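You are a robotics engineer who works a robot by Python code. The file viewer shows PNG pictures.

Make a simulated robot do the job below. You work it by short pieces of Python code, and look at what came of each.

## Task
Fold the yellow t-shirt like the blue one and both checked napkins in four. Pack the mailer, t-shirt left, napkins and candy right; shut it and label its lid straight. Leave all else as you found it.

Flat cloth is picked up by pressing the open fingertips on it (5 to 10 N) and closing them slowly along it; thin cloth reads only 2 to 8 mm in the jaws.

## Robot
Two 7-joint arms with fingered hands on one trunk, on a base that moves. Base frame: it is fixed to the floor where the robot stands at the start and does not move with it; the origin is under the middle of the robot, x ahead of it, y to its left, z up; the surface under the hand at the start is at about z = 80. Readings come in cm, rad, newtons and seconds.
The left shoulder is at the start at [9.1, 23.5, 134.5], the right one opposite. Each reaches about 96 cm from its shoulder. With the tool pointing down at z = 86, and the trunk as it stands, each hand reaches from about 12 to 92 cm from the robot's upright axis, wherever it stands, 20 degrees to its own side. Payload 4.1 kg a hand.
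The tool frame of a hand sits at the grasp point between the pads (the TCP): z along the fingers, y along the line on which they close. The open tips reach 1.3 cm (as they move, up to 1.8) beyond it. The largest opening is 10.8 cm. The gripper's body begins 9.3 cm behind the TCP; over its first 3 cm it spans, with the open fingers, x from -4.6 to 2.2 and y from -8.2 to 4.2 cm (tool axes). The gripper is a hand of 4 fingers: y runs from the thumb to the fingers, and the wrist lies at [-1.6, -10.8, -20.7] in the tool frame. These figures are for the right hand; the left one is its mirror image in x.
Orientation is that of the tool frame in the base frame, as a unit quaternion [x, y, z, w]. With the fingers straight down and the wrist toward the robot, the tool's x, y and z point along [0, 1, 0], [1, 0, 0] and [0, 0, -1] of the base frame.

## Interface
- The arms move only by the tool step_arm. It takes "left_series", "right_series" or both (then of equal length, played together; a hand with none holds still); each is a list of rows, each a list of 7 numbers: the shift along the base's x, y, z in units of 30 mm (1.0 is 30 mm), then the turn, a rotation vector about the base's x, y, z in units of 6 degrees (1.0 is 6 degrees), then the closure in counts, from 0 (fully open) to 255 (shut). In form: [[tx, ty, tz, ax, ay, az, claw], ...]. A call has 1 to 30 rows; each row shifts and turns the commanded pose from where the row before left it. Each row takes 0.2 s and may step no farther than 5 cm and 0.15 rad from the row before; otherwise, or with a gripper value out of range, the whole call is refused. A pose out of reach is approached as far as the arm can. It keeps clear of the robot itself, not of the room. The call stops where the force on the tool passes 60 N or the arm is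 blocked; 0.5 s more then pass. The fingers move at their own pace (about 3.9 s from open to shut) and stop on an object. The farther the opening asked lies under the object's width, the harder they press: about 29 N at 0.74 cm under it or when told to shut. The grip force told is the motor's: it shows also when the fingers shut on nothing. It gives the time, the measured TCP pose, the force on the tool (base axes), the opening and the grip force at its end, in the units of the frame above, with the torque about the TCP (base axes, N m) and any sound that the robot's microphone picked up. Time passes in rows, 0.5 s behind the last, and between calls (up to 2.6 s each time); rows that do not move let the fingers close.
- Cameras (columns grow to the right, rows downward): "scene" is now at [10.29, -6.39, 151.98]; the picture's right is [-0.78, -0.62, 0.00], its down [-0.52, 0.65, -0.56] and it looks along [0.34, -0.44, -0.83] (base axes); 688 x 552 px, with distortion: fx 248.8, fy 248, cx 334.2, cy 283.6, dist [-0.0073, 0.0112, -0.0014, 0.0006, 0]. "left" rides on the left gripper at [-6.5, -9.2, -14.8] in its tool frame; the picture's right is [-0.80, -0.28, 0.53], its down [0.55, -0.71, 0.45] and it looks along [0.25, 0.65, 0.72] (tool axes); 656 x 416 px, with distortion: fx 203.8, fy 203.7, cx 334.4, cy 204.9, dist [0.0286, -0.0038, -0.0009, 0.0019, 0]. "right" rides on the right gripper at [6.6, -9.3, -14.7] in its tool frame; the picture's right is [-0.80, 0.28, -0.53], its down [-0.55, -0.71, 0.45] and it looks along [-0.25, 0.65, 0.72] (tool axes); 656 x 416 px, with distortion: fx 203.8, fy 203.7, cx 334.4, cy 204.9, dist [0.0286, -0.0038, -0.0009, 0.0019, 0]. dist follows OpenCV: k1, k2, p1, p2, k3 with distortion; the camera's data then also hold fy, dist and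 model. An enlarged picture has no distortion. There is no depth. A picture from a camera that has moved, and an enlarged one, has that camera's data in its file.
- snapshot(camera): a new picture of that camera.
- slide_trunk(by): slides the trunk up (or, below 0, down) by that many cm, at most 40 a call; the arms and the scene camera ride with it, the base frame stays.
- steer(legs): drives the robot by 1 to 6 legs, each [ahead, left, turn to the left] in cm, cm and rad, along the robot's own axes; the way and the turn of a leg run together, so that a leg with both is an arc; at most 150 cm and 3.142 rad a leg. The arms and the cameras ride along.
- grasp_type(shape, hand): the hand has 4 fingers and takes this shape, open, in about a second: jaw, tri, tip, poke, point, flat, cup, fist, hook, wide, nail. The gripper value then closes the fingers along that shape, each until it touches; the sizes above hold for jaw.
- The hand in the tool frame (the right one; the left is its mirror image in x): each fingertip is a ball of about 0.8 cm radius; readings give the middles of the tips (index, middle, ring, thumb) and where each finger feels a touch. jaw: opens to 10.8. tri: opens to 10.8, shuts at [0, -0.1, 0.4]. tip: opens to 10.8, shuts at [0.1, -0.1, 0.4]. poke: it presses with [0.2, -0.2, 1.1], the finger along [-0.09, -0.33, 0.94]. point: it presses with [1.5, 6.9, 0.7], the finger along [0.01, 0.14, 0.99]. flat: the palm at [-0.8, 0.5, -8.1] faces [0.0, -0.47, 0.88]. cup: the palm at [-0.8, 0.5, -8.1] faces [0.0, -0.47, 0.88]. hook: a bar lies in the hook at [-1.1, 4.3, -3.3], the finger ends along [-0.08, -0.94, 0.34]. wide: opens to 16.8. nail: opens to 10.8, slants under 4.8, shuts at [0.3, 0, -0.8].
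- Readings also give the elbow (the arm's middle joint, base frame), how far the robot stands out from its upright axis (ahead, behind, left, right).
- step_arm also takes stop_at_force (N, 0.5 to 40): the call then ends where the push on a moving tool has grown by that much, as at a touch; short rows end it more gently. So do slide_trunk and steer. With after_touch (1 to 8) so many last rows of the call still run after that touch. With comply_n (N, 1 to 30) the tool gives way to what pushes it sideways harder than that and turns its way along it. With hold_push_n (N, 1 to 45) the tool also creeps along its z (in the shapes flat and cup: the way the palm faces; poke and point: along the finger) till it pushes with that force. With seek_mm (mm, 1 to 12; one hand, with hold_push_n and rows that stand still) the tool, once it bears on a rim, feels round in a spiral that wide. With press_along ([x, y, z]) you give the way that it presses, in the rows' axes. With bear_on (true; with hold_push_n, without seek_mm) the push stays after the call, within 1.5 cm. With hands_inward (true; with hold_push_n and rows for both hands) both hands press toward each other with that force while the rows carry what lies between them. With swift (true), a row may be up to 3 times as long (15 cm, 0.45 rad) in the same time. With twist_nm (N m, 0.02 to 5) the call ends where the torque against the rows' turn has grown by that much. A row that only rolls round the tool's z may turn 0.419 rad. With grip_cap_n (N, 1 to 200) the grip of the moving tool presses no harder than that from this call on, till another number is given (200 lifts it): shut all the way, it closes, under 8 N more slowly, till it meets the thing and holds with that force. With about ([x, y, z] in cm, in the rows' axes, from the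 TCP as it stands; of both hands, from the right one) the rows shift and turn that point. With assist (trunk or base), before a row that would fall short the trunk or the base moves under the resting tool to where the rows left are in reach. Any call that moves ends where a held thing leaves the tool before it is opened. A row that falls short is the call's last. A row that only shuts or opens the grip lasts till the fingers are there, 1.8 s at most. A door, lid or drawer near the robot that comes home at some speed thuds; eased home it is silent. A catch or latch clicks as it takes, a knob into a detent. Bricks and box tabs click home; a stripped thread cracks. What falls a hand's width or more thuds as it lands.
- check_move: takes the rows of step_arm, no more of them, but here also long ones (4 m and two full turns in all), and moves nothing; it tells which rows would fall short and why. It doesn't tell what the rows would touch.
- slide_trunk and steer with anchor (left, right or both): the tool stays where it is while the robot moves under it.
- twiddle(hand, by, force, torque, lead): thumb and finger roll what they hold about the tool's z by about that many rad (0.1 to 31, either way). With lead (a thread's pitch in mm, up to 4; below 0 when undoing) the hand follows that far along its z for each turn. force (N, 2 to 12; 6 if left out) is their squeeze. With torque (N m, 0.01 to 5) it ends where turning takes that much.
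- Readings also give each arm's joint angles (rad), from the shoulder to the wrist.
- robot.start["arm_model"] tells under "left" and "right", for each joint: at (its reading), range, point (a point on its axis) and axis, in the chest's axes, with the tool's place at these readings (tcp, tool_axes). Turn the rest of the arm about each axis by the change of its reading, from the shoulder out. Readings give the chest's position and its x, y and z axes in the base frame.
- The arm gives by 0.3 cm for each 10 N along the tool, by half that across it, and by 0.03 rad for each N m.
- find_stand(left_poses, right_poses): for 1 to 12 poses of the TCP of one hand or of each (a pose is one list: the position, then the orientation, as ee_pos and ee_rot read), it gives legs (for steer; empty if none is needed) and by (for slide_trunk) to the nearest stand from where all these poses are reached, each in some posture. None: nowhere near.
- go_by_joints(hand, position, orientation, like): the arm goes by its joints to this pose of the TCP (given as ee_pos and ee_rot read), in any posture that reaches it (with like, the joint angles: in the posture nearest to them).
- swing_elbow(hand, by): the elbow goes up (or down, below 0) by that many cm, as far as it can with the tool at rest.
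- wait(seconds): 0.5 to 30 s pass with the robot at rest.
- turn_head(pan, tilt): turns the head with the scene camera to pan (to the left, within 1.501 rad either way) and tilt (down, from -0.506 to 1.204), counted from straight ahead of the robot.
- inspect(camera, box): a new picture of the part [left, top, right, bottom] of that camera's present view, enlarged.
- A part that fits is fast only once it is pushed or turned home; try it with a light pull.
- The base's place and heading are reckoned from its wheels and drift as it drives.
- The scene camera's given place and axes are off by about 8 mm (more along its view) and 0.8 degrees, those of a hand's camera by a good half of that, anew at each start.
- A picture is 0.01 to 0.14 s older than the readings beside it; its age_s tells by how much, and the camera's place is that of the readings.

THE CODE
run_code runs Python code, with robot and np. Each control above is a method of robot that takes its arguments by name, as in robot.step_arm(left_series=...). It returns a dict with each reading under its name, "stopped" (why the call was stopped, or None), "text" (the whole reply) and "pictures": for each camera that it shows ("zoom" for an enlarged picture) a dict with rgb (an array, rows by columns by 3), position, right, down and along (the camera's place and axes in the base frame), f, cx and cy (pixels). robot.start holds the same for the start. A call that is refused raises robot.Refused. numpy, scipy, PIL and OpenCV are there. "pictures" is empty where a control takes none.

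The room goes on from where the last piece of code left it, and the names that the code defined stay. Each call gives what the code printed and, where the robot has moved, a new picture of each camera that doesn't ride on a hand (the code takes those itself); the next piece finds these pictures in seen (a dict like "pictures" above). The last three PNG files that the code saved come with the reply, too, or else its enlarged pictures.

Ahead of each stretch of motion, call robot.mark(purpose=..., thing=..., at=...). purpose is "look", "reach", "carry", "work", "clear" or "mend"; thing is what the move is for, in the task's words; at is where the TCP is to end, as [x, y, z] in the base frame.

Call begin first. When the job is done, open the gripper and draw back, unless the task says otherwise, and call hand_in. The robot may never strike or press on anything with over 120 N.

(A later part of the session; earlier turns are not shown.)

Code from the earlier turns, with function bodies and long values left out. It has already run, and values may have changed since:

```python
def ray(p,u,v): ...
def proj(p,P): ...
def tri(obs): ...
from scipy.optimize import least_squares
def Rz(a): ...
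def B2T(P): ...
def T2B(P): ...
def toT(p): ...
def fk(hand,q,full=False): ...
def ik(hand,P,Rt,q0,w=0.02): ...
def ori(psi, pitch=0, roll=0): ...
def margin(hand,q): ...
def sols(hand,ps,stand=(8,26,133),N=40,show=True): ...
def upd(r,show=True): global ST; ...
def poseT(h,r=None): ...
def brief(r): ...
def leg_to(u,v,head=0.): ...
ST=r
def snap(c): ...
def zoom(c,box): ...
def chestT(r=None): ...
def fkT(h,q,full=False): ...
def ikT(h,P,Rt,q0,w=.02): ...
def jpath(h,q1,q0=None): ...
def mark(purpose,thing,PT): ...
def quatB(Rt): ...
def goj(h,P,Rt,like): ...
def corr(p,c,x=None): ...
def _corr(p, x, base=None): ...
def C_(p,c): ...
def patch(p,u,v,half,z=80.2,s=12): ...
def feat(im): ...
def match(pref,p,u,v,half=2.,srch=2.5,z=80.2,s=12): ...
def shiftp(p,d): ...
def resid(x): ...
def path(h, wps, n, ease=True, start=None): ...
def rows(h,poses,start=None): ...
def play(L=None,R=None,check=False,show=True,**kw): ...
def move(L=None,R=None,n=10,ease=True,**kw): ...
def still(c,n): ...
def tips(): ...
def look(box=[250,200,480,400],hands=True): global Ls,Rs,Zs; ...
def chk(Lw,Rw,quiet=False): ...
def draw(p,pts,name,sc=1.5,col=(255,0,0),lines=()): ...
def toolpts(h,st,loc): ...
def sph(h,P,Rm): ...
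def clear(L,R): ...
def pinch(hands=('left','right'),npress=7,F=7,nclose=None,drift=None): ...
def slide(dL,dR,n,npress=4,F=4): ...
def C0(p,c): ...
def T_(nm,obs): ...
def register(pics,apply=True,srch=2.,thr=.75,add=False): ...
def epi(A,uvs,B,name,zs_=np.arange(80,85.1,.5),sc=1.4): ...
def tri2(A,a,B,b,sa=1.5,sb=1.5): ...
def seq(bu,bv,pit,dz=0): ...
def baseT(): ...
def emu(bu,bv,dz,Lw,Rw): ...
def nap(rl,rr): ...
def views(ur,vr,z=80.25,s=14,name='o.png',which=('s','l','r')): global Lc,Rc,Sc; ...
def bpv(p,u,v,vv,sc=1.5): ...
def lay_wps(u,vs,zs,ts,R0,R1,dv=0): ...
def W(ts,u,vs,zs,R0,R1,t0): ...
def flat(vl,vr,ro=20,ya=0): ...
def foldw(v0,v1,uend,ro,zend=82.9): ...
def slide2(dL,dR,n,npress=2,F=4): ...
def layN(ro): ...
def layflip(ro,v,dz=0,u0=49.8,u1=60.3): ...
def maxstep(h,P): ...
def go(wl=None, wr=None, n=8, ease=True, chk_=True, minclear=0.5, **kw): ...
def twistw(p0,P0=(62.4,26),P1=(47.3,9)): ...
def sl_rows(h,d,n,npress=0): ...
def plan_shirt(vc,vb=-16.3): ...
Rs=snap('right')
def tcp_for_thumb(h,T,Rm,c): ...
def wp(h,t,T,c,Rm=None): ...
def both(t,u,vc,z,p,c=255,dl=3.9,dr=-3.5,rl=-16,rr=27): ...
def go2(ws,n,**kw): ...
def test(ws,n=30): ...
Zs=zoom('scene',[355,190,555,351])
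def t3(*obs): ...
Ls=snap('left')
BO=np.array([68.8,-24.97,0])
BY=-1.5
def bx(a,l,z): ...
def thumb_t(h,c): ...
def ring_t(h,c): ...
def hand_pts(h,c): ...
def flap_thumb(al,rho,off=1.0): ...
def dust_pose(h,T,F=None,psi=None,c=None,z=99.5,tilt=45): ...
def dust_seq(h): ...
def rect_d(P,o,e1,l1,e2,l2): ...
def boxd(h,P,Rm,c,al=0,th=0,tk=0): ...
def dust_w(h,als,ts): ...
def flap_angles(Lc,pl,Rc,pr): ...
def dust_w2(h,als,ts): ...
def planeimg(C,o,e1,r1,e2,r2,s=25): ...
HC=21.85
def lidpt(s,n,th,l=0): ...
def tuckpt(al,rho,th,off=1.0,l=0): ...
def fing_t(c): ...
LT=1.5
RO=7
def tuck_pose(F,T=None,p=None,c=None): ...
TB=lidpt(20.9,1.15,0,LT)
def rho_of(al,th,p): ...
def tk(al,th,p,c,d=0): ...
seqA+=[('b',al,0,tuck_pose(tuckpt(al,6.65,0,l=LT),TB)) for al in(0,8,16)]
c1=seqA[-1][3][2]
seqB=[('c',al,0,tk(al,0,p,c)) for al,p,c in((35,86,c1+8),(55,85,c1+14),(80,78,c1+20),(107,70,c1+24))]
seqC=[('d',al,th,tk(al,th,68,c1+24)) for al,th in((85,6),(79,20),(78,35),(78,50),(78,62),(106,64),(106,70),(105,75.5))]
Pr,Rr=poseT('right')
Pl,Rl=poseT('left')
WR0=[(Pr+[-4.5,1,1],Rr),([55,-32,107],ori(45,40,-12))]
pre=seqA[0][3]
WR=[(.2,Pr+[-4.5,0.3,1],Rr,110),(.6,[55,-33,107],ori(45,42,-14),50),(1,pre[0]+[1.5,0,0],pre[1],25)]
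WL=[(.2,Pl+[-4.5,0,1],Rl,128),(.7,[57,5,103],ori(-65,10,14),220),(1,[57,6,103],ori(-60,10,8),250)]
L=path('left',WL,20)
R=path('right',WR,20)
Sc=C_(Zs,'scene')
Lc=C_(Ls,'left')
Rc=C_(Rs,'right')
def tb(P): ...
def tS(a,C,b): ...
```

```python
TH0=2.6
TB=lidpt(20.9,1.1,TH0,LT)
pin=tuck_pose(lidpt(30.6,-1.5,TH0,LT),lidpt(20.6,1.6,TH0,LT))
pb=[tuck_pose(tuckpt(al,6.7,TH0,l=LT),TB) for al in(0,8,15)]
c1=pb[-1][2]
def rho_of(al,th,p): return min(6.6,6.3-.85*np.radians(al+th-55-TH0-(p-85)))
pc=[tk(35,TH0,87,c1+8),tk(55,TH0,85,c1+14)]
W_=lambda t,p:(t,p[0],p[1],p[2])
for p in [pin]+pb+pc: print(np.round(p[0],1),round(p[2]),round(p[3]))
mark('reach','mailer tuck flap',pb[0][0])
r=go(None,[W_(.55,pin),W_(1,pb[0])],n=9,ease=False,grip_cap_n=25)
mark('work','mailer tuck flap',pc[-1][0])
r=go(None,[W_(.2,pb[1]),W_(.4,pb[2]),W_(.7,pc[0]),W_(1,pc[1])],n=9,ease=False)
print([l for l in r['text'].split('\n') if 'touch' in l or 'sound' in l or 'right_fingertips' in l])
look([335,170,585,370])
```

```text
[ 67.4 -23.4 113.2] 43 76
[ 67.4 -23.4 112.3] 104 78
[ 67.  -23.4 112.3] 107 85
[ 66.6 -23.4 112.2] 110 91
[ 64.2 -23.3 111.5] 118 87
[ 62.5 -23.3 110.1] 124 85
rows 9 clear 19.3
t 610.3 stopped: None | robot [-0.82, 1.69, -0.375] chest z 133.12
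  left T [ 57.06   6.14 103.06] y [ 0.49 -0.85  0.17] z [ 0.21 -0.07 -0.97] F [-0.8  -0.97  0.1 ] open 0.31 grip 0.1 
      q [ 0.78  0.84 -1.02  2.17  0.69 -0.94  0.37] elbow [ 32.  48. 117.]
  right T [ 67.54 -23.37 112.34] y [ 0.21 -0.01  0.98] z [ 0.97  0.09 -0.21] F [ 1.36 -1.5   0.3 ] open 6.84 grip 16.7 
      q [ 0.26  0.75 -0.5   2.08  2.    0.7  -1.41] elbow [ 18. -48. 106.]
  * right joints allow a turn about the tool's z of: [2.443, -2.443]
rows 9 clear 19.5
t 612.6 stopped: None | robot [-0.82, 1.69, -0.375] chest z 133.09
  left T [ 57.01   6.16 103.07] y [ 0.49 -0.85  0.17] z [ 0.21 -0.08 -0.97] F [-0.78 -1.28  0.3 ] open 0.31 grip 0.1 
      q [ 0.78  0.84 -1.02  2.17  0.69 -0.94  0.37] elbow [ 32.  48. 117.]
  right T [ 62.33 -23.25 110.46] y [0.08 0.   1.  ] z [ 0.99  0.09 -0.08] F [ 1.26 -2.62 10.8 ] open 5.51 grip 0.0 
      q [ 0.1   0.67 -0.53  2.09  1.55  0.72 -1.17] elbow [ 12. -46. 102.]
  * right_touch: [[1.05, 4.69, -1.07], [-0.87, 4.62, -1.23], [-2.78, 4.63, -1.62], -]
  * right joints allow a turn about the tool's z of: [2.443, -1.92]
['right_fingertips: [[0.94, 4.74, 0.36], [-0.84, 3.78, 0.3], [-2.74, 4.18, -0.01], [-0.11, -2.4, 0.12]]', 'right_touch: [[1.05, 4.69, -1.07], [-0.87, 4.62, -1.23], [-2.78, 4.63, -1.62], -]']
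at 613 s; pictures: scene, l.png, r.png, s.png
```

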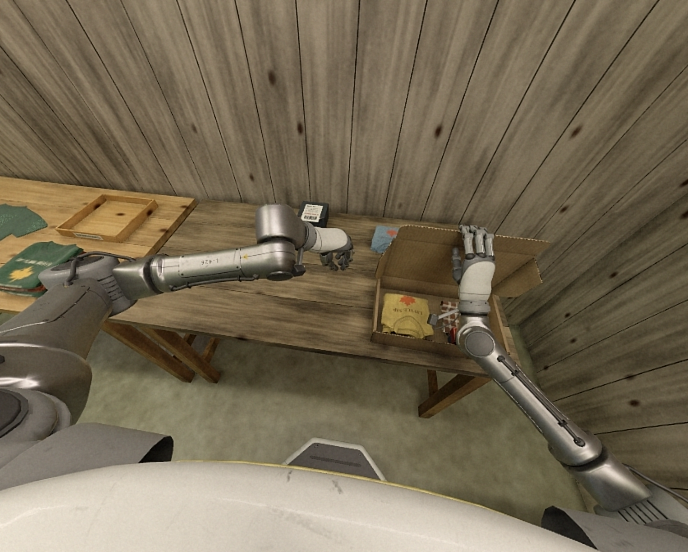

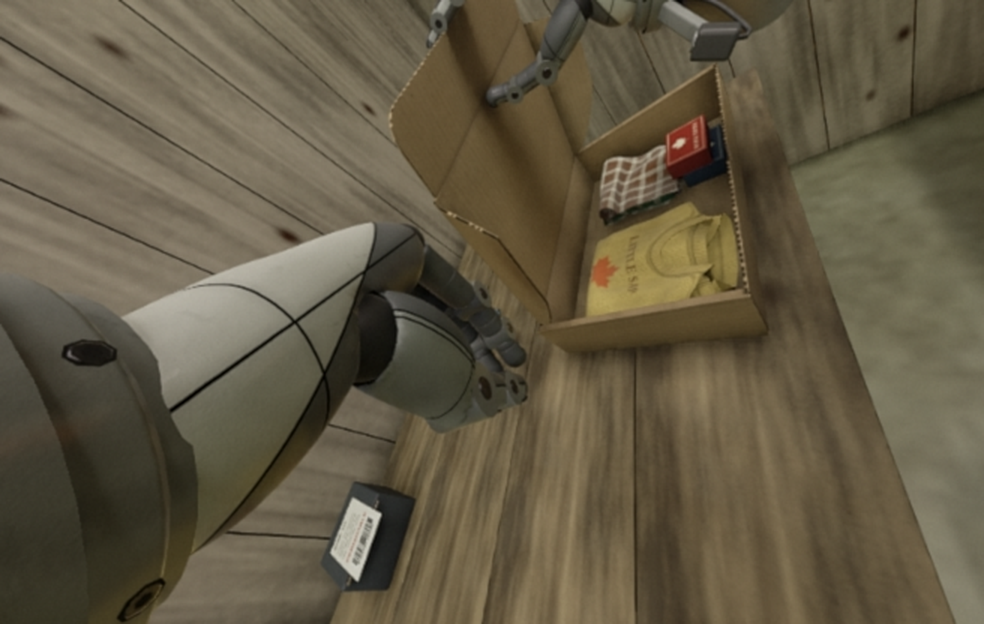

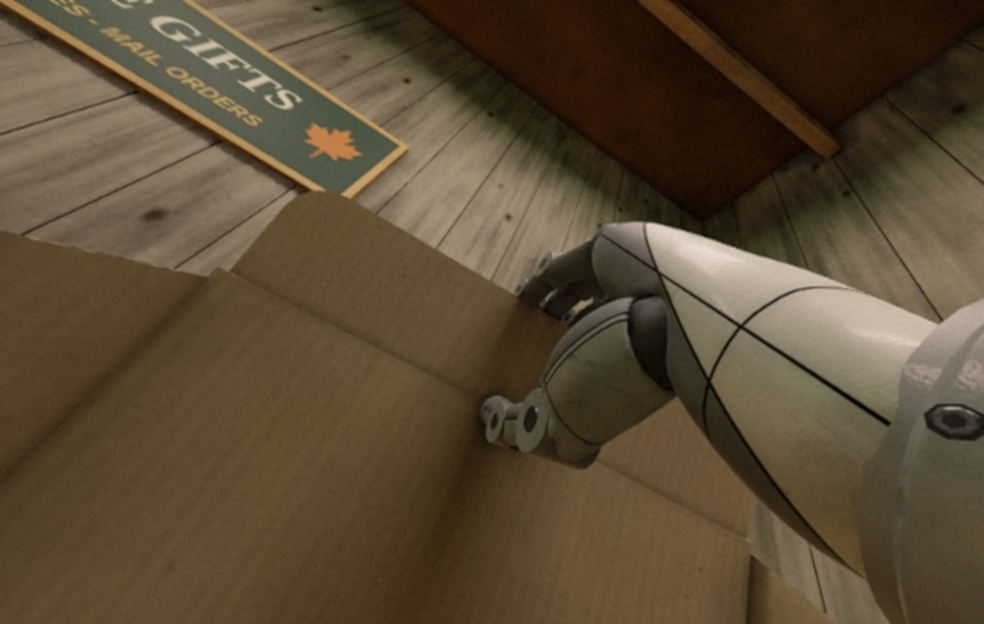

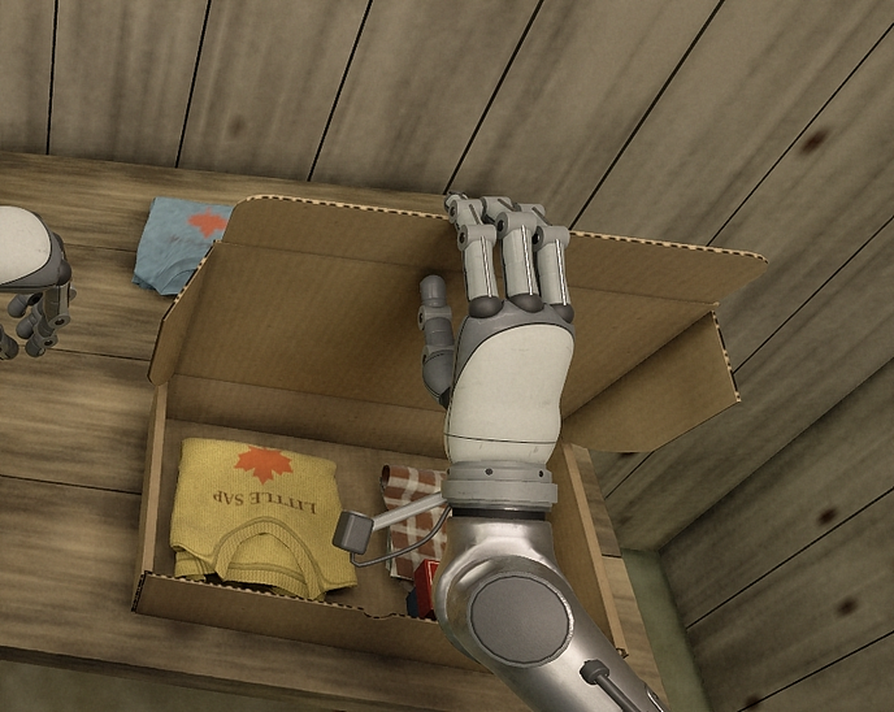

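```python
Sc=C_(Zs,'scene');Lc=C_(Ls,'left');Rc=C_(Rs,'right')
print('lidTL',tS((216,241),Rc,(218,268)),tS((216,241),Lc,(436,203)))
print('lidTR',tS((718,303),Rc,(751,541)))
def edge_fit(obs,th):
    # obs: (camera, pixel, scale) on the tuck flap's free edge
    def f(x):
        out=[]
        for C,p,sc in obs:
            uv=(proj(C,[tuckpt(x[0],6.8,th,0,l) for l in(-14,14)])+.5)*sc-.5;d=uv[1]-uv[0];d/=np.linalg.norm(d);e=np.array(p)-uv[0]
            out.append(d[0]*e[1]-d[1]*e[0])
        return out
    s=least_squares(f,[20]);return np.round(s.x,1),np.round(s.fun,1)
for th in (10,11,12,13): print(th,edge_fit([(Sc,(300,202),1.3),(Sc,(700,248),1.3),(Rc,(420,238),1.5),(Lc,(410,80),1.5)],th))
P,Rm=poseT('right');print([tb(P+Rm@np.array(t)) for t in ST['right_fingertips']],[tb(P+Rm@np.array(t)) for t in ([1.05,4.69,-1.07],[-2.78,4.63,-1.62])])
```

```text
lidTL (array([-5.21, 17.37, 21.14]), array([0.1, 0.1])) (array([-5.17, 17.25, 21.12]), array([0.06, 0.06]))
lidTR (array([ -5.41, -17.97,  21.23]), array([0.05, 0.05]))
10 (array([22.5]), array([-1. , -0.7,  5.9,  4.4]))
11 (array([19.2]), array([-0.7, -0.4,  3.4,  3.2]))
12 (array([15.6]), array([-0.5, -0.2,  1.4,  2.1]))
13 (array([11.9]), array([-0.5, -0.2, -0.3,  1.2]))
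[array([-5.91,  2.55, 27.66]), array([-5.82,  0.77, 26.7 ]), array([-5.87, -1.15, 27.11]), array([-6.56,  1.45, 20.56])] [array([-7.34,  2.48, 27.72]), array([-7.42, -1.39, 27.68])]
at 613 s; pictures: none, as the robot has not moved
```

```python
P,Rm=poseT('right')
mark('work','mailer tuck flap',P+[2.3,0,-.6])
r=go(None,[(.5,P+[2.8,0,.15],ori(BY,87,RO),140),(1,P+[2.3,0,-.6],ori(BY,87,RO),168)],n=9,ease=False)
print([l for l in r['text'].split('\n') if 'touch' in l or 'sound' in l or 'right_fingertips' in l])
look([335,170,585,370])
```

```text
rows 9 clear 20.4
t 615.6 stopped: stopped in row 9 (right hand): the held thing left the tool; the commanded pose is now the measured one | robot [-0.81, 1.69, -0.375] chest z 133.06
  left T [ 57.1    6.21 103.07] y [ 0.49 -0.85  0.17] z [ 0.21 -0.08 -0.97] F [-0.04 -0.98  0.1 ] open 0.31 grip 0.0 
      q [ 0.79  0.84 -1.02  2.17  0.7  -0.94  0.37] elbow [ 32.  48. 117.]
  right T [ 64.58 -23.23 111.14] y [ 0.05 -0.    1.  ] z [ 0.99  0.09 -0.05] F [-0.95 -2.21 15.8 ] open 4.34 grip 25.1 
      q [ 0.15  0.64 -0.53  2.03  1.51  0.71 -1.12] elbow [ 14. -45. 102.]
  * right_touch: [[1.0, 4.2, -1.11], [-0.87, 4.23, -1.42], [-2.86, 4.16, -1.59], [-0.35, 0.12, 0.46]]
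  * right joints allow a turn about the tool's z of: [2.443, -1.92]
  * stopped in row 9 (right hand): the held thing left the tool; the commanded pose is now the measured one
['right_fingertips: [[0.77, 4.14, 0.39], [-1.05, 3.34, 0.27], [-2.83, 3.78, -0.04], [0.27, -0.13, -0.4]]', 'right_touch: [[1.0, 4.2, -1.11], [-0.87, 4.23, -1.42], [-2.86, 4.16, -1.59], [-0.35, 0.12, 0.46]]']
at 616 s; pictures: scene, l.png, r.png, s.png
```

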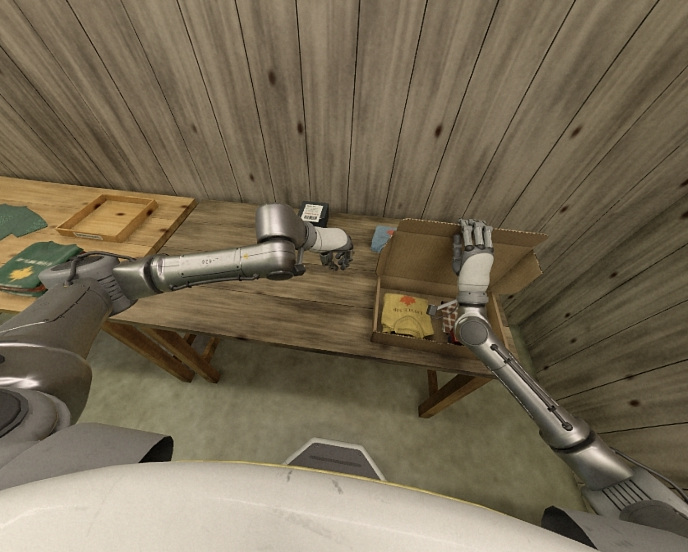

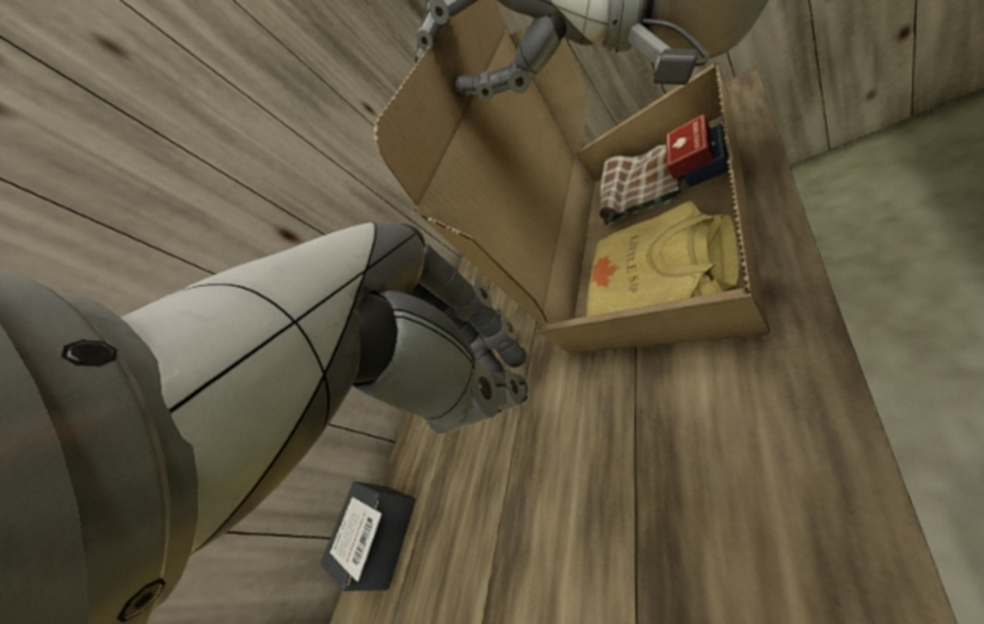

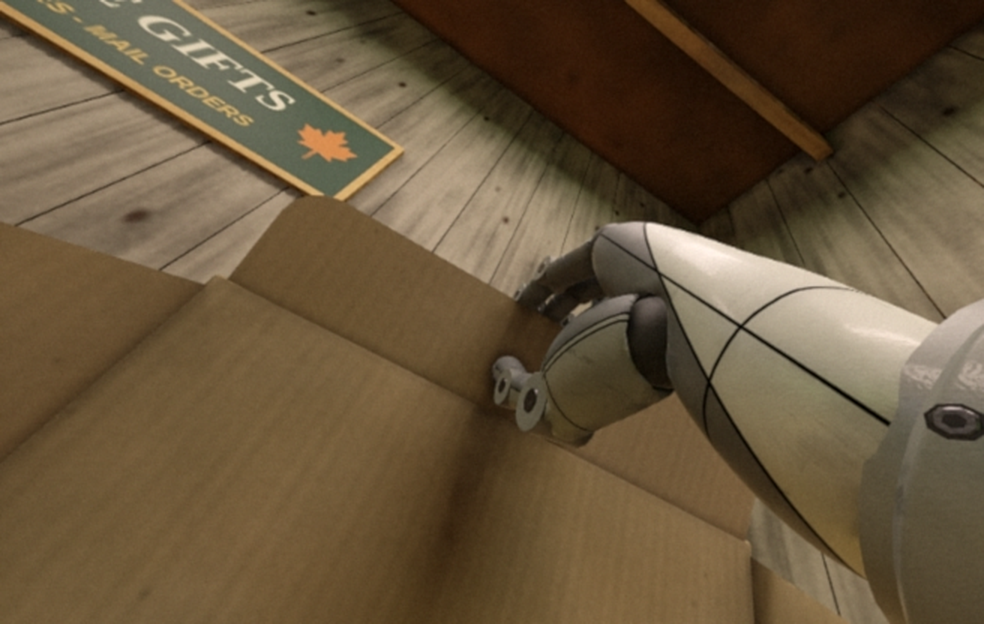

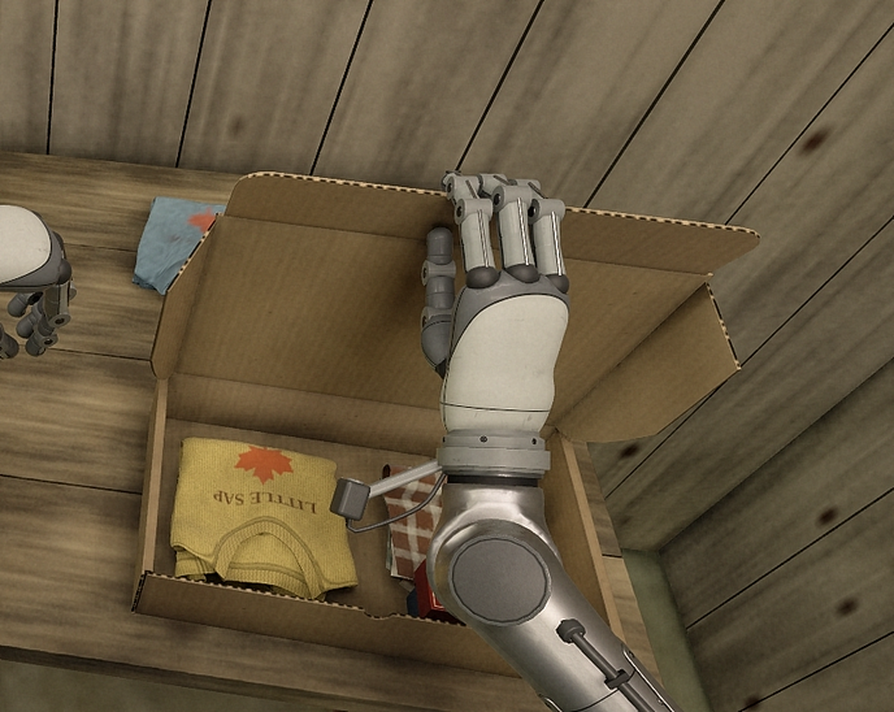

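```python
P,Rm=poseT('right')
mark('work','mailer tuck flap',[63.9,-23.25,108.5])
r=go(None,[(.35,[64.9,-23.25,109.7],ori(BY,87,RO),145),(1,[63.9,-23.25,108.4],ori(BY,86,RO),140)],n=7,ease=False)
print([l for l in r['text'].split('\n') if 'touch' in l or 'sound' in l or 'right_fingertips' in l])
look([335,170,585,370])
```

```text
rows 7 clear 20.6
t 617.5 stopped: None | robot [-0.82, 1.69, -0.375] chest z 133.08
  left T [ 57.     6.17 103.11] y [ 0.49 -0.85  0.17] z [ 0.21 -0.08 -0.97] F [-0.04  0.09  0.1 ] open 0.31 grip 0.1 
      q [ 0.78  0.84 -1.02  2.17  0.69 -0.94  0.37] elbow [ 32.  48. 117.]
  right T [ 63.88 -23.3  108.28] y [0.07 0.   1.  ] z [ 0.99  0.1  -0.07] F [ 1.34 -2.26  8.4 ] open 4.94 grip 0.0 
      q [ 0.13  0.64 -0.56  1.99  1.44  0.74 -1.06] elbow [ 13. -45. 102.]
  * right_touch: [[0.89, 3.04, 0.16], [-0.9, 2.94, 0.16], [-2.75, 2.99, -0.2], -]
  * right joints allow a turn about the tool's z of: [2.443, -5.236]
['right_fingertips: [[0.9, 3.56, 0.44], [-0.89, 3.58, 0.39], [-2.7, 3.62, -0.05], [-0.21, -3.03, 0.38]]', 'right_touch: [[0.89, 3.04, 0.16], [-0.9, 2.94, 0.16], [-2.75, 2.99, -0.2], -]']
at 618 s; pictures: scene, l.png, r.png, s.png
```

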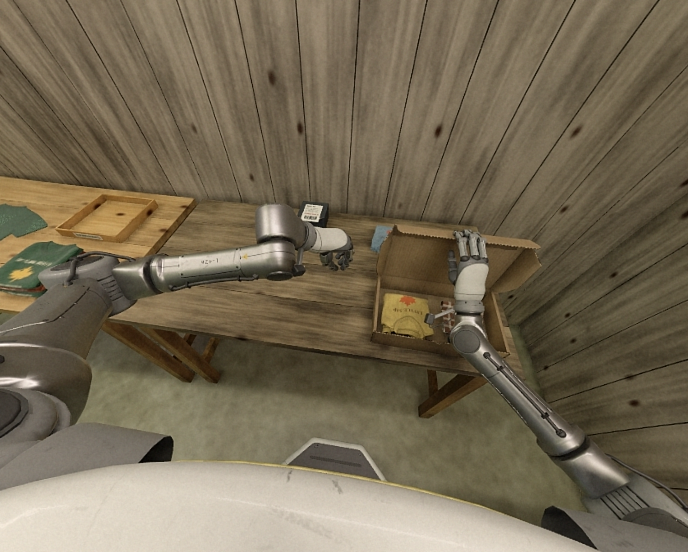

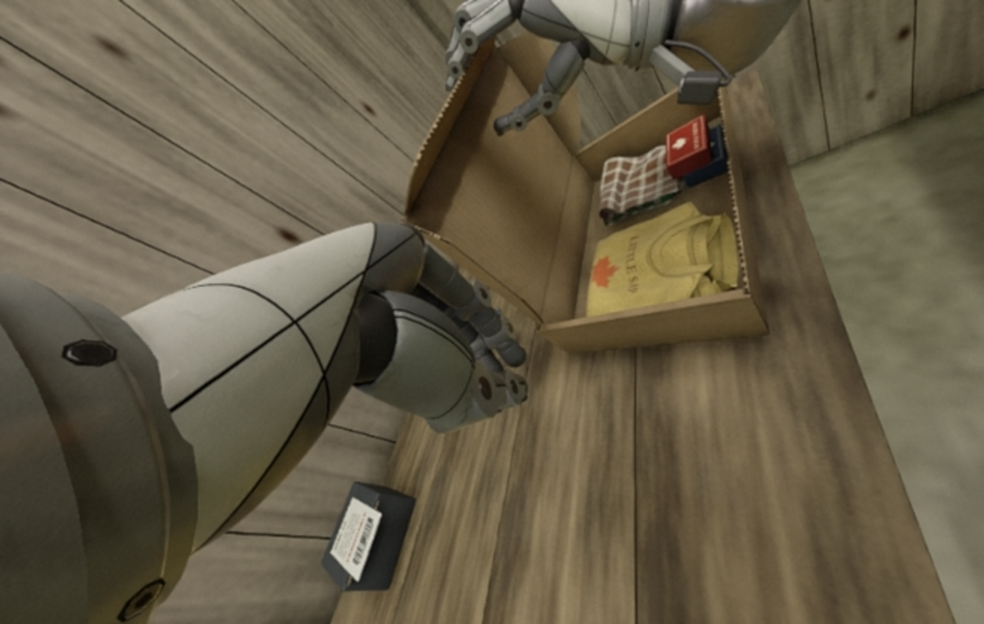

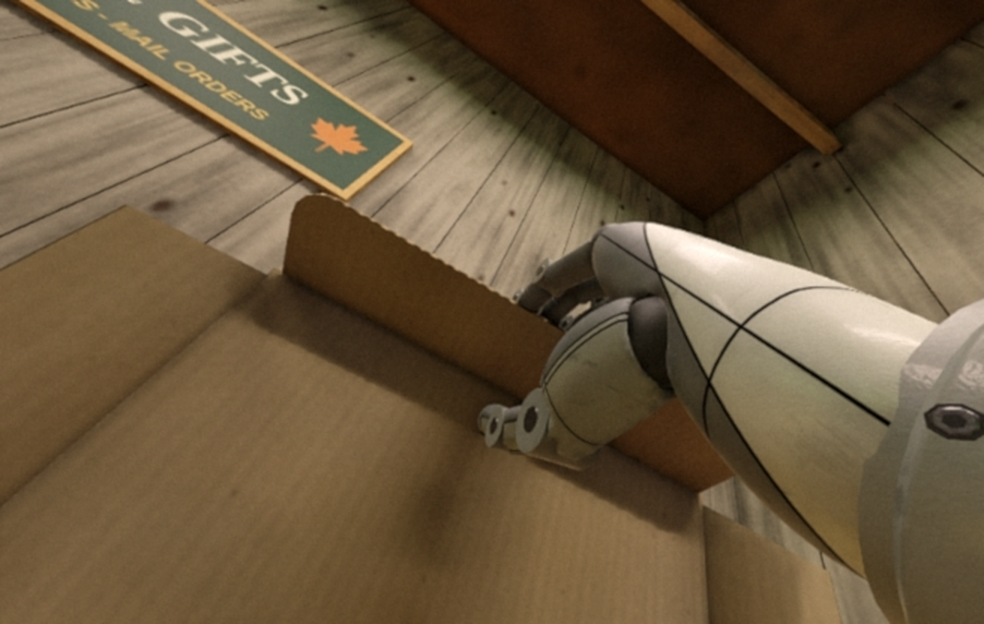

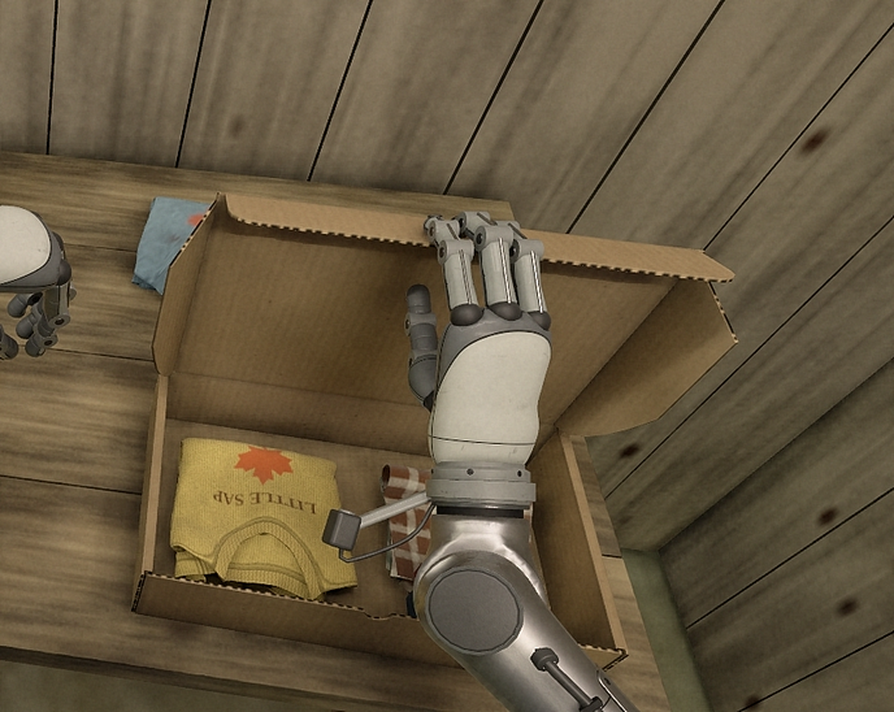

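```python
Sc=C_(Zs,'scene');Lc=C_(Ls,'left');Rc=C_(Rs,'right')
print('lidTL',tS((218,193),Rc,(275,268)),'lidTR',tS((701,250),Rc,(700,493)))
for th in (1,2): print(th,edge_fit([(Sc,(300,228),1.3),(Sc,(660,273),1.3),(Rc,(420,247),1.5)],th))
def fingw(h='right'):
    P,Rm=poseT(h);t=np.array(ST[h+'_fingertips']);return P+Rm@t[:2].mean(0)
def solve_rho(th):
    F=fingw();s=least_squares(lambda x:(tuckpt(x[0],x[1],th,.9)-F)[[0,2]],[70,5]).x;return np.round(s,2)
print(tb(fingw()),solve_rho(1.5))
def tk2(al,th,rho,p,c=140,defl=.3):
    P,Rm,c,p=tuck_pose(tuckpt(al,rho,th,.9,l=LT),p=p,c=c);return P-Rm[:,1]*defl,Rm,c,p
for al,rho,p in((68,4.5,86),(88,4.15,82),(108,3.8,78)): print(np.round(tk2(al,1.5,rho,p)[0],2))
```

```text
lidTL (array([-0.31, 17.42, 21.81]), array([0.07, 0.07])) lidTR (array([ -0.52, -17.89,  21.89]), array([0.03, 0.03]))
1 (array([67.9]), array([ 1.3, -1. , -0.5]))
2 (array([65.6]), array([ 2.8,  0.6, -5.9]))
[-4.3   1.62 24.31] [67.09  4.47]
[ 63.85 -23.34 108.29]
[ 63.37 -23.33 106.86]
[ 63.39 -23.33 105.57]
at 618 s; pictures: none, as the robot has not moved
```

```python
W_=lambda t,p:(t,p[0],p[1],p[2])
mark('work','mailer tuck flap',tk2(108,1.5,3.8,78)[0])
ws=[W_(.14,tk2(88,1.5,4.15,82)),W_(.3,tk2(108,1.5,3.8,78,defl=.45)),W_(.48,tk2(85,1.5,4.15,78,defl=.2)),W_(.66,tk2(58,1.5,4.8,76,defl=0)),W_(.82,tk2(56,1.5,6.15,72,defl=0)),W_(1,tk2(72,2,6.0,70,defl=.15))]
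r=go(None,ws,n=16,ease=False)
print([l for l in r['text'].split('\n') if 'touch' in l or 'sound' in l or 'right_fingertips' in l])
look([335,170,585,370])
```

```text
rows 16 clear 21.3
t 621.2 stopped: None | robot [-0.82, 1.69, -0.375] chest z 133.09
  left T [ 57.04   6.15 103.07] y [ 0.49 -0.85  0.17] z [ 0.21 -0.07 -0.97] F [-0.04  0.09  0.2 ] open 0.31 grip 0.1 
      q [ 0.78  0.84 -1.02  2.17  0.69 -0.94  0.37] elbow [ 32.  48. 117.]
  right T [ 61.15 -23.39 108.54] y [ 0.34 -0.02  0.94] z [ 0.94  0.1  -0.34] F [ 0.84 -2.36  2.9 ] open 4.91 grip 0.1 
      q [ 0.1   0.79 -0.47  2.23  2.17  0.72 -1.56] elbow [ 12. -50. 106.]
  * right_touch: [[0.89, 2.61, 0.48], [-1.04, 2.68, 0.54], [-2.62, 2.74, 0.14], -]
  * right joints allow a turn about the tool's z of: [2.094, -2.443]
['right_fingertips: [[0.85, 3.34, 0.44], [-0.94, 3.26, 0.48], [-2.7, 3.28, 0.06], [-0.34, -3.21, 0.36]]', 'right_touch: [[0.89, 2.61, 0.48], [-1.04, 2.68, 0.54], [-2.62, 2.74, 0.14], -]']
at 621 s; pictures: scene, l.png, r.png, s.png
```

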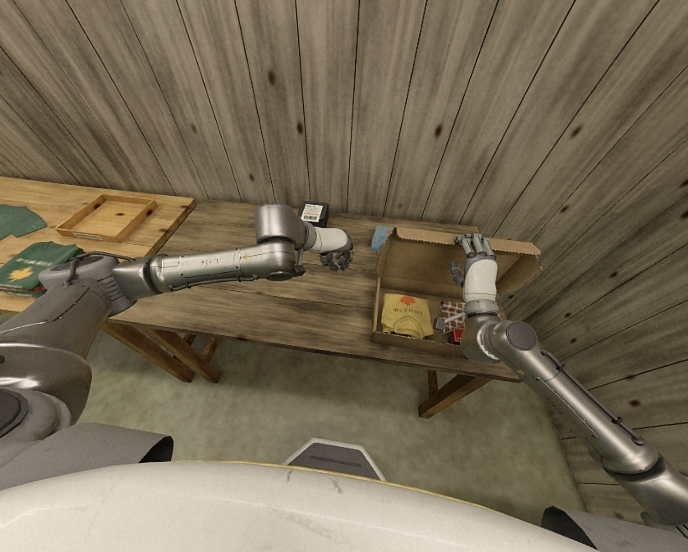

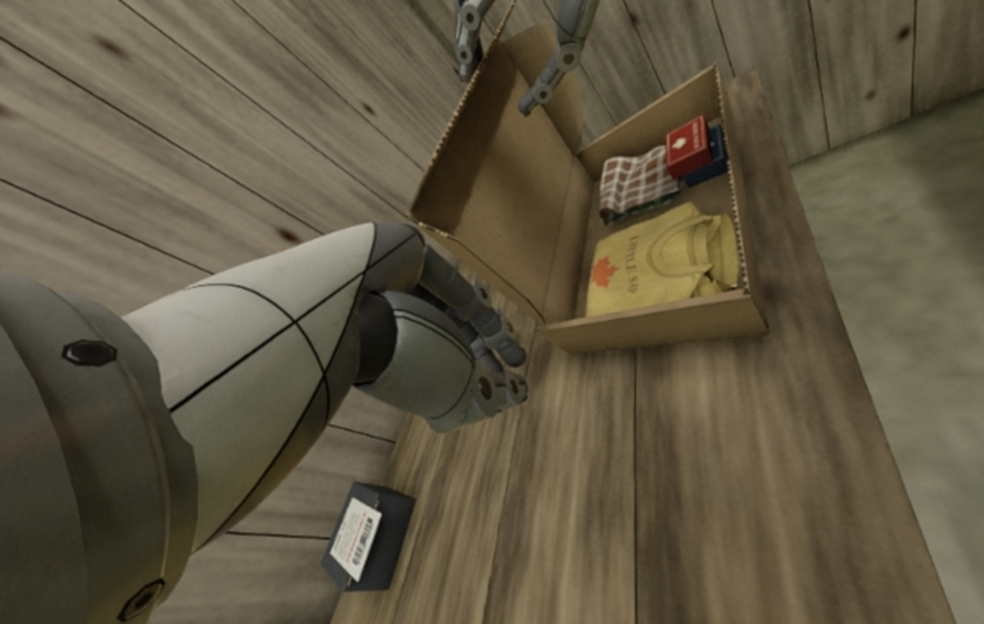

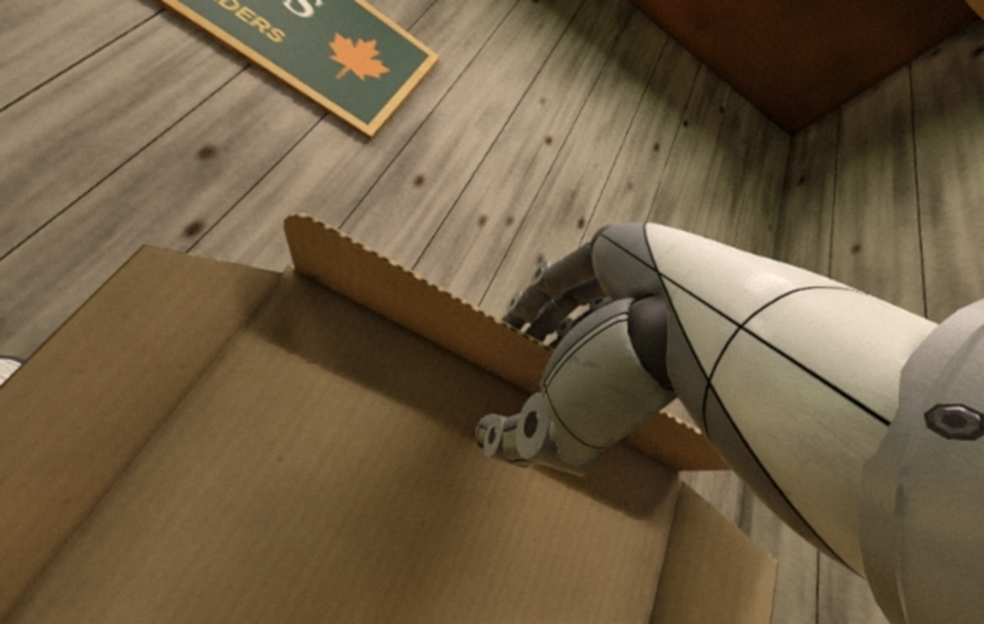

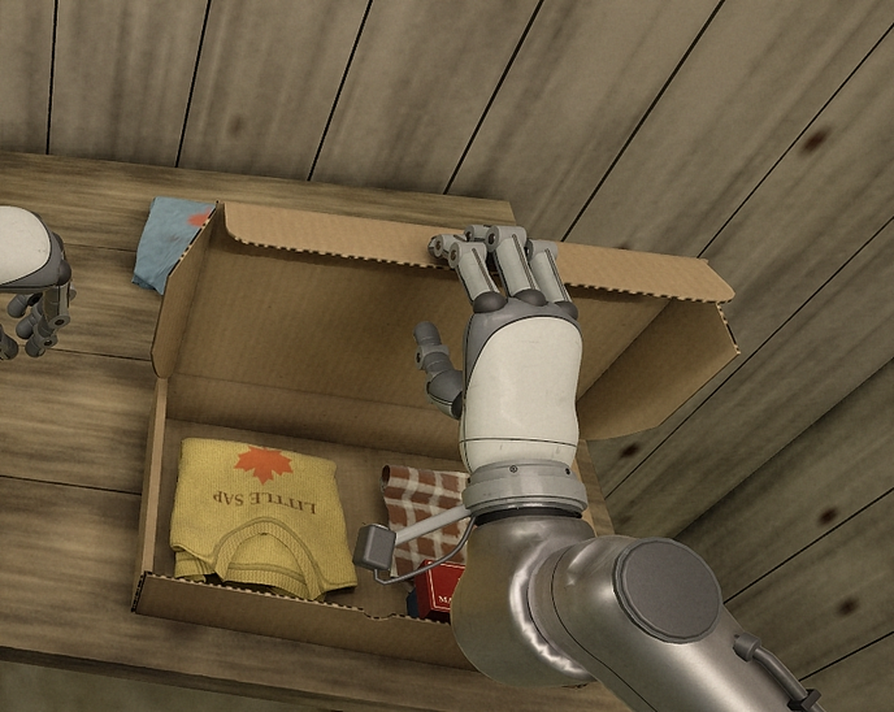

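```python
Sc=C_(Zs,'scene');Lc=C_(Ls,'left');Rc=C_(Rs,'right')
a=tS((218,202),Rc,(289,265));b=tS((707,259),Rc,(679,472));print(a,b)
th=np.degrees(np.arcsin((.15-(a[0][0]+b[0][0])/2)/21.9));al0,rho0=solve_rho(th);print(th,al0,rho0)
K0=dict(rho=rho0,ang=al0+th-70)
def tk3(al,th,p=68,defl=.2): return tk2(al,th,K0['rho']-.8*np.radians(al+th-p-K0['ang']),p,defl=defl)
mark('work','mailer lid',tk3(93,33)[0])
r=go(None,[W_(.25,tk3(90,th+2,70)),W_(.6,tk3(93,19)),W_(1,tk3(93,33))],n=11)
print([l for l in r['text'].split('\n') if 'touch' in l or 'sound' in l or 'right_fingertips' in l])
look([335,200,585,400])
```

```text
(array([-1.43, 17.38, 21.83]), array([0.06, 0.06])) (array([ -1.11, -18.12,  21.69]), array([0.08, 0.08]))
3.7176769251885364 71.76 5.22
rows 11 clear 22.6
t 623.9 stopped: None | robot [-0.82, 1.69, -0.375] chest z 133.08
  left T [ 57.06   6.14 103.08] y [ 0.49 -0.85  0.17] z [ 0.21 -0.07 -0.97] F [-0.15 -0.17  0.3 ] open 0.31 grip 0.1 
      q [ 0.78  0.84 -1.02  2.17  0.69 -0.94  0.37] elbow [ 32.  48. 117.]
  right T [ 51.33 -22.99 100.82] y [ 0.38 -0.01  0.93] z [ 0.92  0.09 -0.38] F [ 1.75 -1.67 -0.3 ] open 4.78 grip 0.1 
      q [-0.17  0.74 -0.55  2.3   1.81  0.71 -1.4 ] elbow [  2. -48. 104.]
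  * right joints allow a turn about the tool's z of: [2.269, -1.92]
['right_fingertips: [[0.97, 3.21, 0.44], [-0.88, 2.96, 0.45], [-2.75, 3.25, 0.02], [-0.34, -3.21, 0.36]]']
at 624 s; pictures: scene, l.png, r.png, s.png
```

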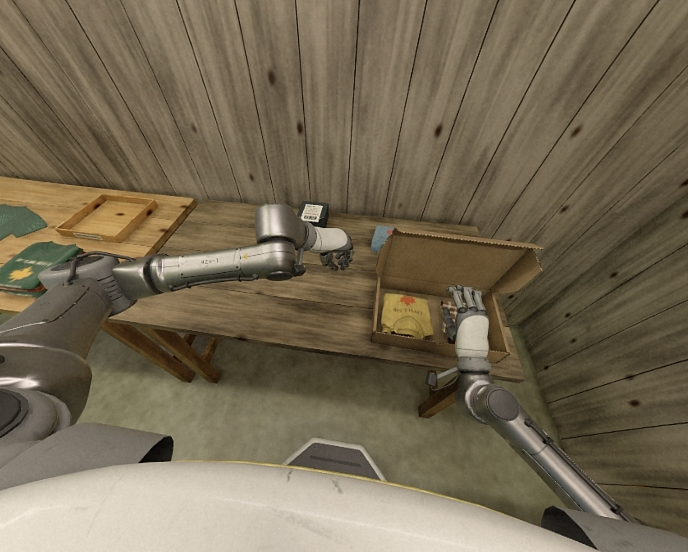

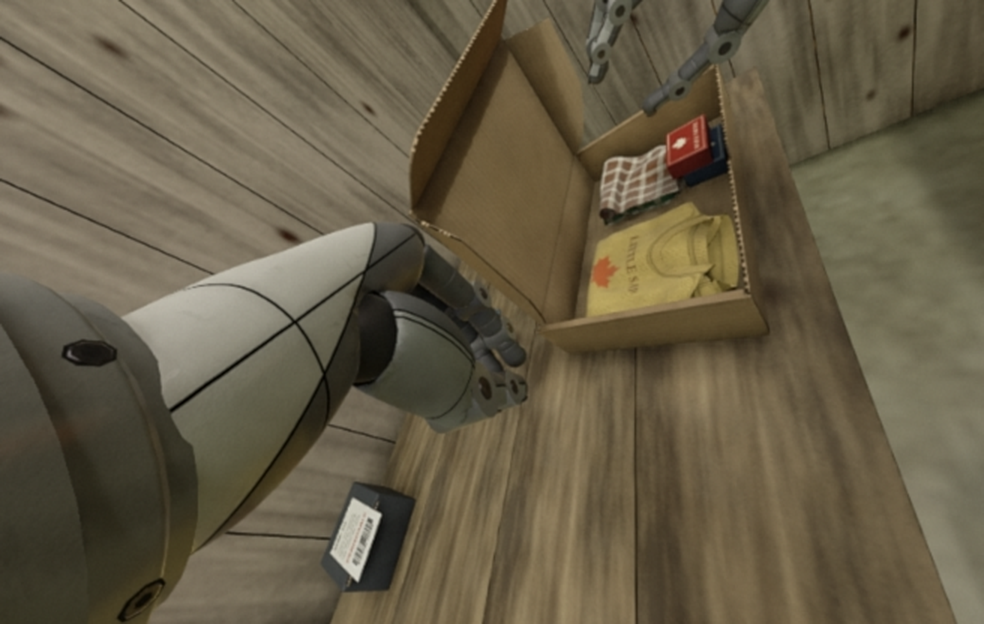

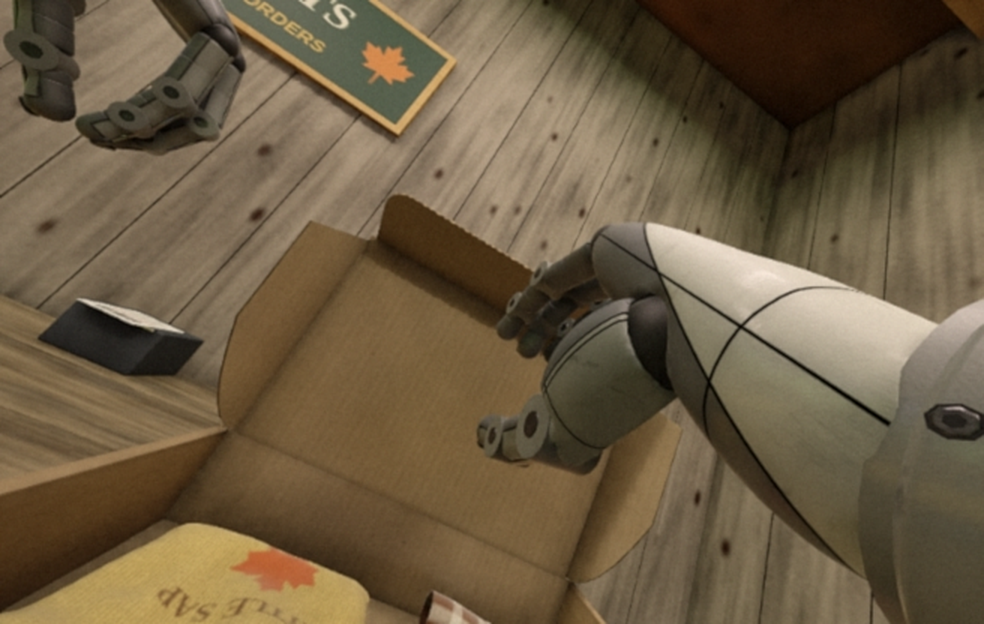

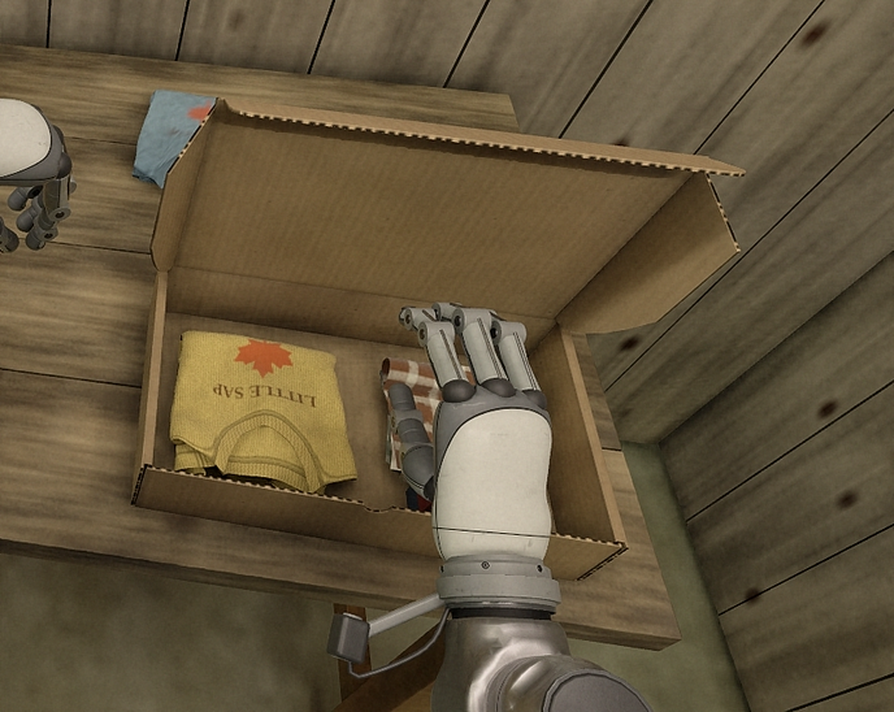

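```python
Sc=C_(Zs,'scene');Lc=C_(Ls,'left');Rc=C_(Rs,'right')
a=tS((217,99),Rc,(369,240));print(a,tS((217,99),Lc,(412,213)),'front',tS((146,466),Lc,(747,290)))
for th in (4,5): print(th,edge_fit([(Sc,(330,121),1.3),(Sc,(660,166),1.3),(Rc,(470,237),1.5)],th))
def drive(th,p,h=18.7,c=20,gap=0,ro=4):
    Rm=ori(BY,p,ro);return lidpt(h,-1.0-gap,th,LT)-Rm@fing_t(c),Rm,c,p
def corner(al,th,rho,h,ro=4):
    F=lidpt(h,-1.0,th,LT);T=tuckpt(al,rho,th,1.0,LT);mk=lambda p:ori(BY,p,ro)
    p,c=least_squares(lambda x:(F+mk(x[0])@(thumb_t('right',x[1])-fing_t(x[1]))-T)[[0,2]],[25,100]).x
    return F-mk(p)@fing_t(c),mk(p),c,p
A=[(56,4.5,drive(4.5,-8,gap=.8)),(56,4.5,drive(4.5,-8)),(56,20,drive(20,-4,18.5)),(56,35,drive(35,0,18.3)),(56,50,drive(50,4,18.2)),(56,66,drive(66,8,18))]
B=[(al,th,corner(al,th,rho,h)) for al,th,rho,h in((57,66,5.6,18),(80,66,5.2,17.9),(105,66,4.8,17.8),(105,75,4.6,17.7))]
for al,th,p in A+B:
    d=boxd('right',p[0],p[1],p[2],80,th,al);print(al,th,np.round(p[0],1),round(p[2]),round(p[3]),{k:v for k,v in d.items() if k in('lid','tuck','rim')})
p0=A[0][2]
WR=[(.3,[51,-23,110],ori(BY,40,6),60),(.58,[57,-23.3,117.5],ori(BY,8,4),20),(.76,p0[0]+[0,0,8],p0[1],20),(1,p0[0],p0[1],20)]
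R=path('right',WR,20);print([min(v[0] for v in boxd('right',*p,63,4.5,56).values()) for p in R])
chk(None,[(p[0],p[1]) for p in R[1::2]]+[(p[2][0],p[2][1]) for p in A+B])
```

```text
(array([-1.31, 17.46, 21.34]), array([0.16, 0.16])) (array([-2.  , 17.33, 21.81]), array([0.14, 0.14])) front (array([-22.29,  18.42,   0.47]), array([0.05, 0.05]))
4 (array([57.2]), array([ 3.4, -2.5, -2.2]))
5 (array([54.3]), array([ 3.9, -2. , -5.1]))
56 4.5 [ 63.7 -23.3 107.5] 20 -8 {'lid': (0.79, 23), 'tuck': (0.65, 39), 'rim': (22.26, 50)}
56 4.5 [ 62.9 -23.3 107.4] 20 -8 {'lid': (-0.01, 23), 'tuck': (0.4, 17), 'rim': (21.83, 50)}
56 20 [ 57.9 -23.2 106. ] 20 -4 {'lid': (-0.02, 23), 'tuck': (1.08, 17), 'rim': (18.31, 50)}
56 35 [ 53.6 -23.1 103.5] 20 0 {'lid': (-0.03, 23), 'tuck': (1.12, 45), 'rim': (14.63, 50)}
56 50 [ 50. -23. 100.] 20 4 {'lid': (-0.03, 23), 'tuck': (0.76, 50), 'rim': (10.97, 50)}
56 66 [ 47.2 -22.9  95.4] 20 8 {'lid': (-0.04, 23), 'tuck': (1.12, 50), 'rim': (7.46, 50)}
57 66 [ 48.3 -22.9  95.3] 72 10 {'lid': (-0.04, 23), 'tuck': (-0.18, 50), 'rim': (6.29, 50)}
80 66 [ 49.  -22.9  94.5] 95 22 {'lid': (-0.03, 23), 'tuck': (-0.21, 50), 'rim': (4.31, 50)}
105 66 [ 50. -23.  94.] 127 34 {'lid': (-0.02, 23), 'tuck': (-0.2, 50), 'rim': (3.28, 50)}
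105 75 [ 49.3 -22.9  91.1] 129 41 {'lid': (-0.03, 23), 'tuck': (-0.2, 50), 'rim': (0.01, 50)}
[9.68, 9.66, 8.64, 7.62, 6.68, 5.9, 5.45, 4.8, 4.31, 4.31, 4.39, 4.47, 4.85, 4.06, 3.42, 2.31, 1.31, 1.0, 0.89, 0.65]
    right hand would fall short: row 3, 4, 5, 6, 7, 8, 9, 10, 11, 12, 13, 14, 15, 16, 17, 18 (row 3: joint 4, 5 at its end (1 is at the shoulder); short by 1.5 cm and 0.087 rad; another posture of the arm reaches the last pose; with assist the robot looks for a place from which the rows are in reach)
at 624 s; pictures: scene
```

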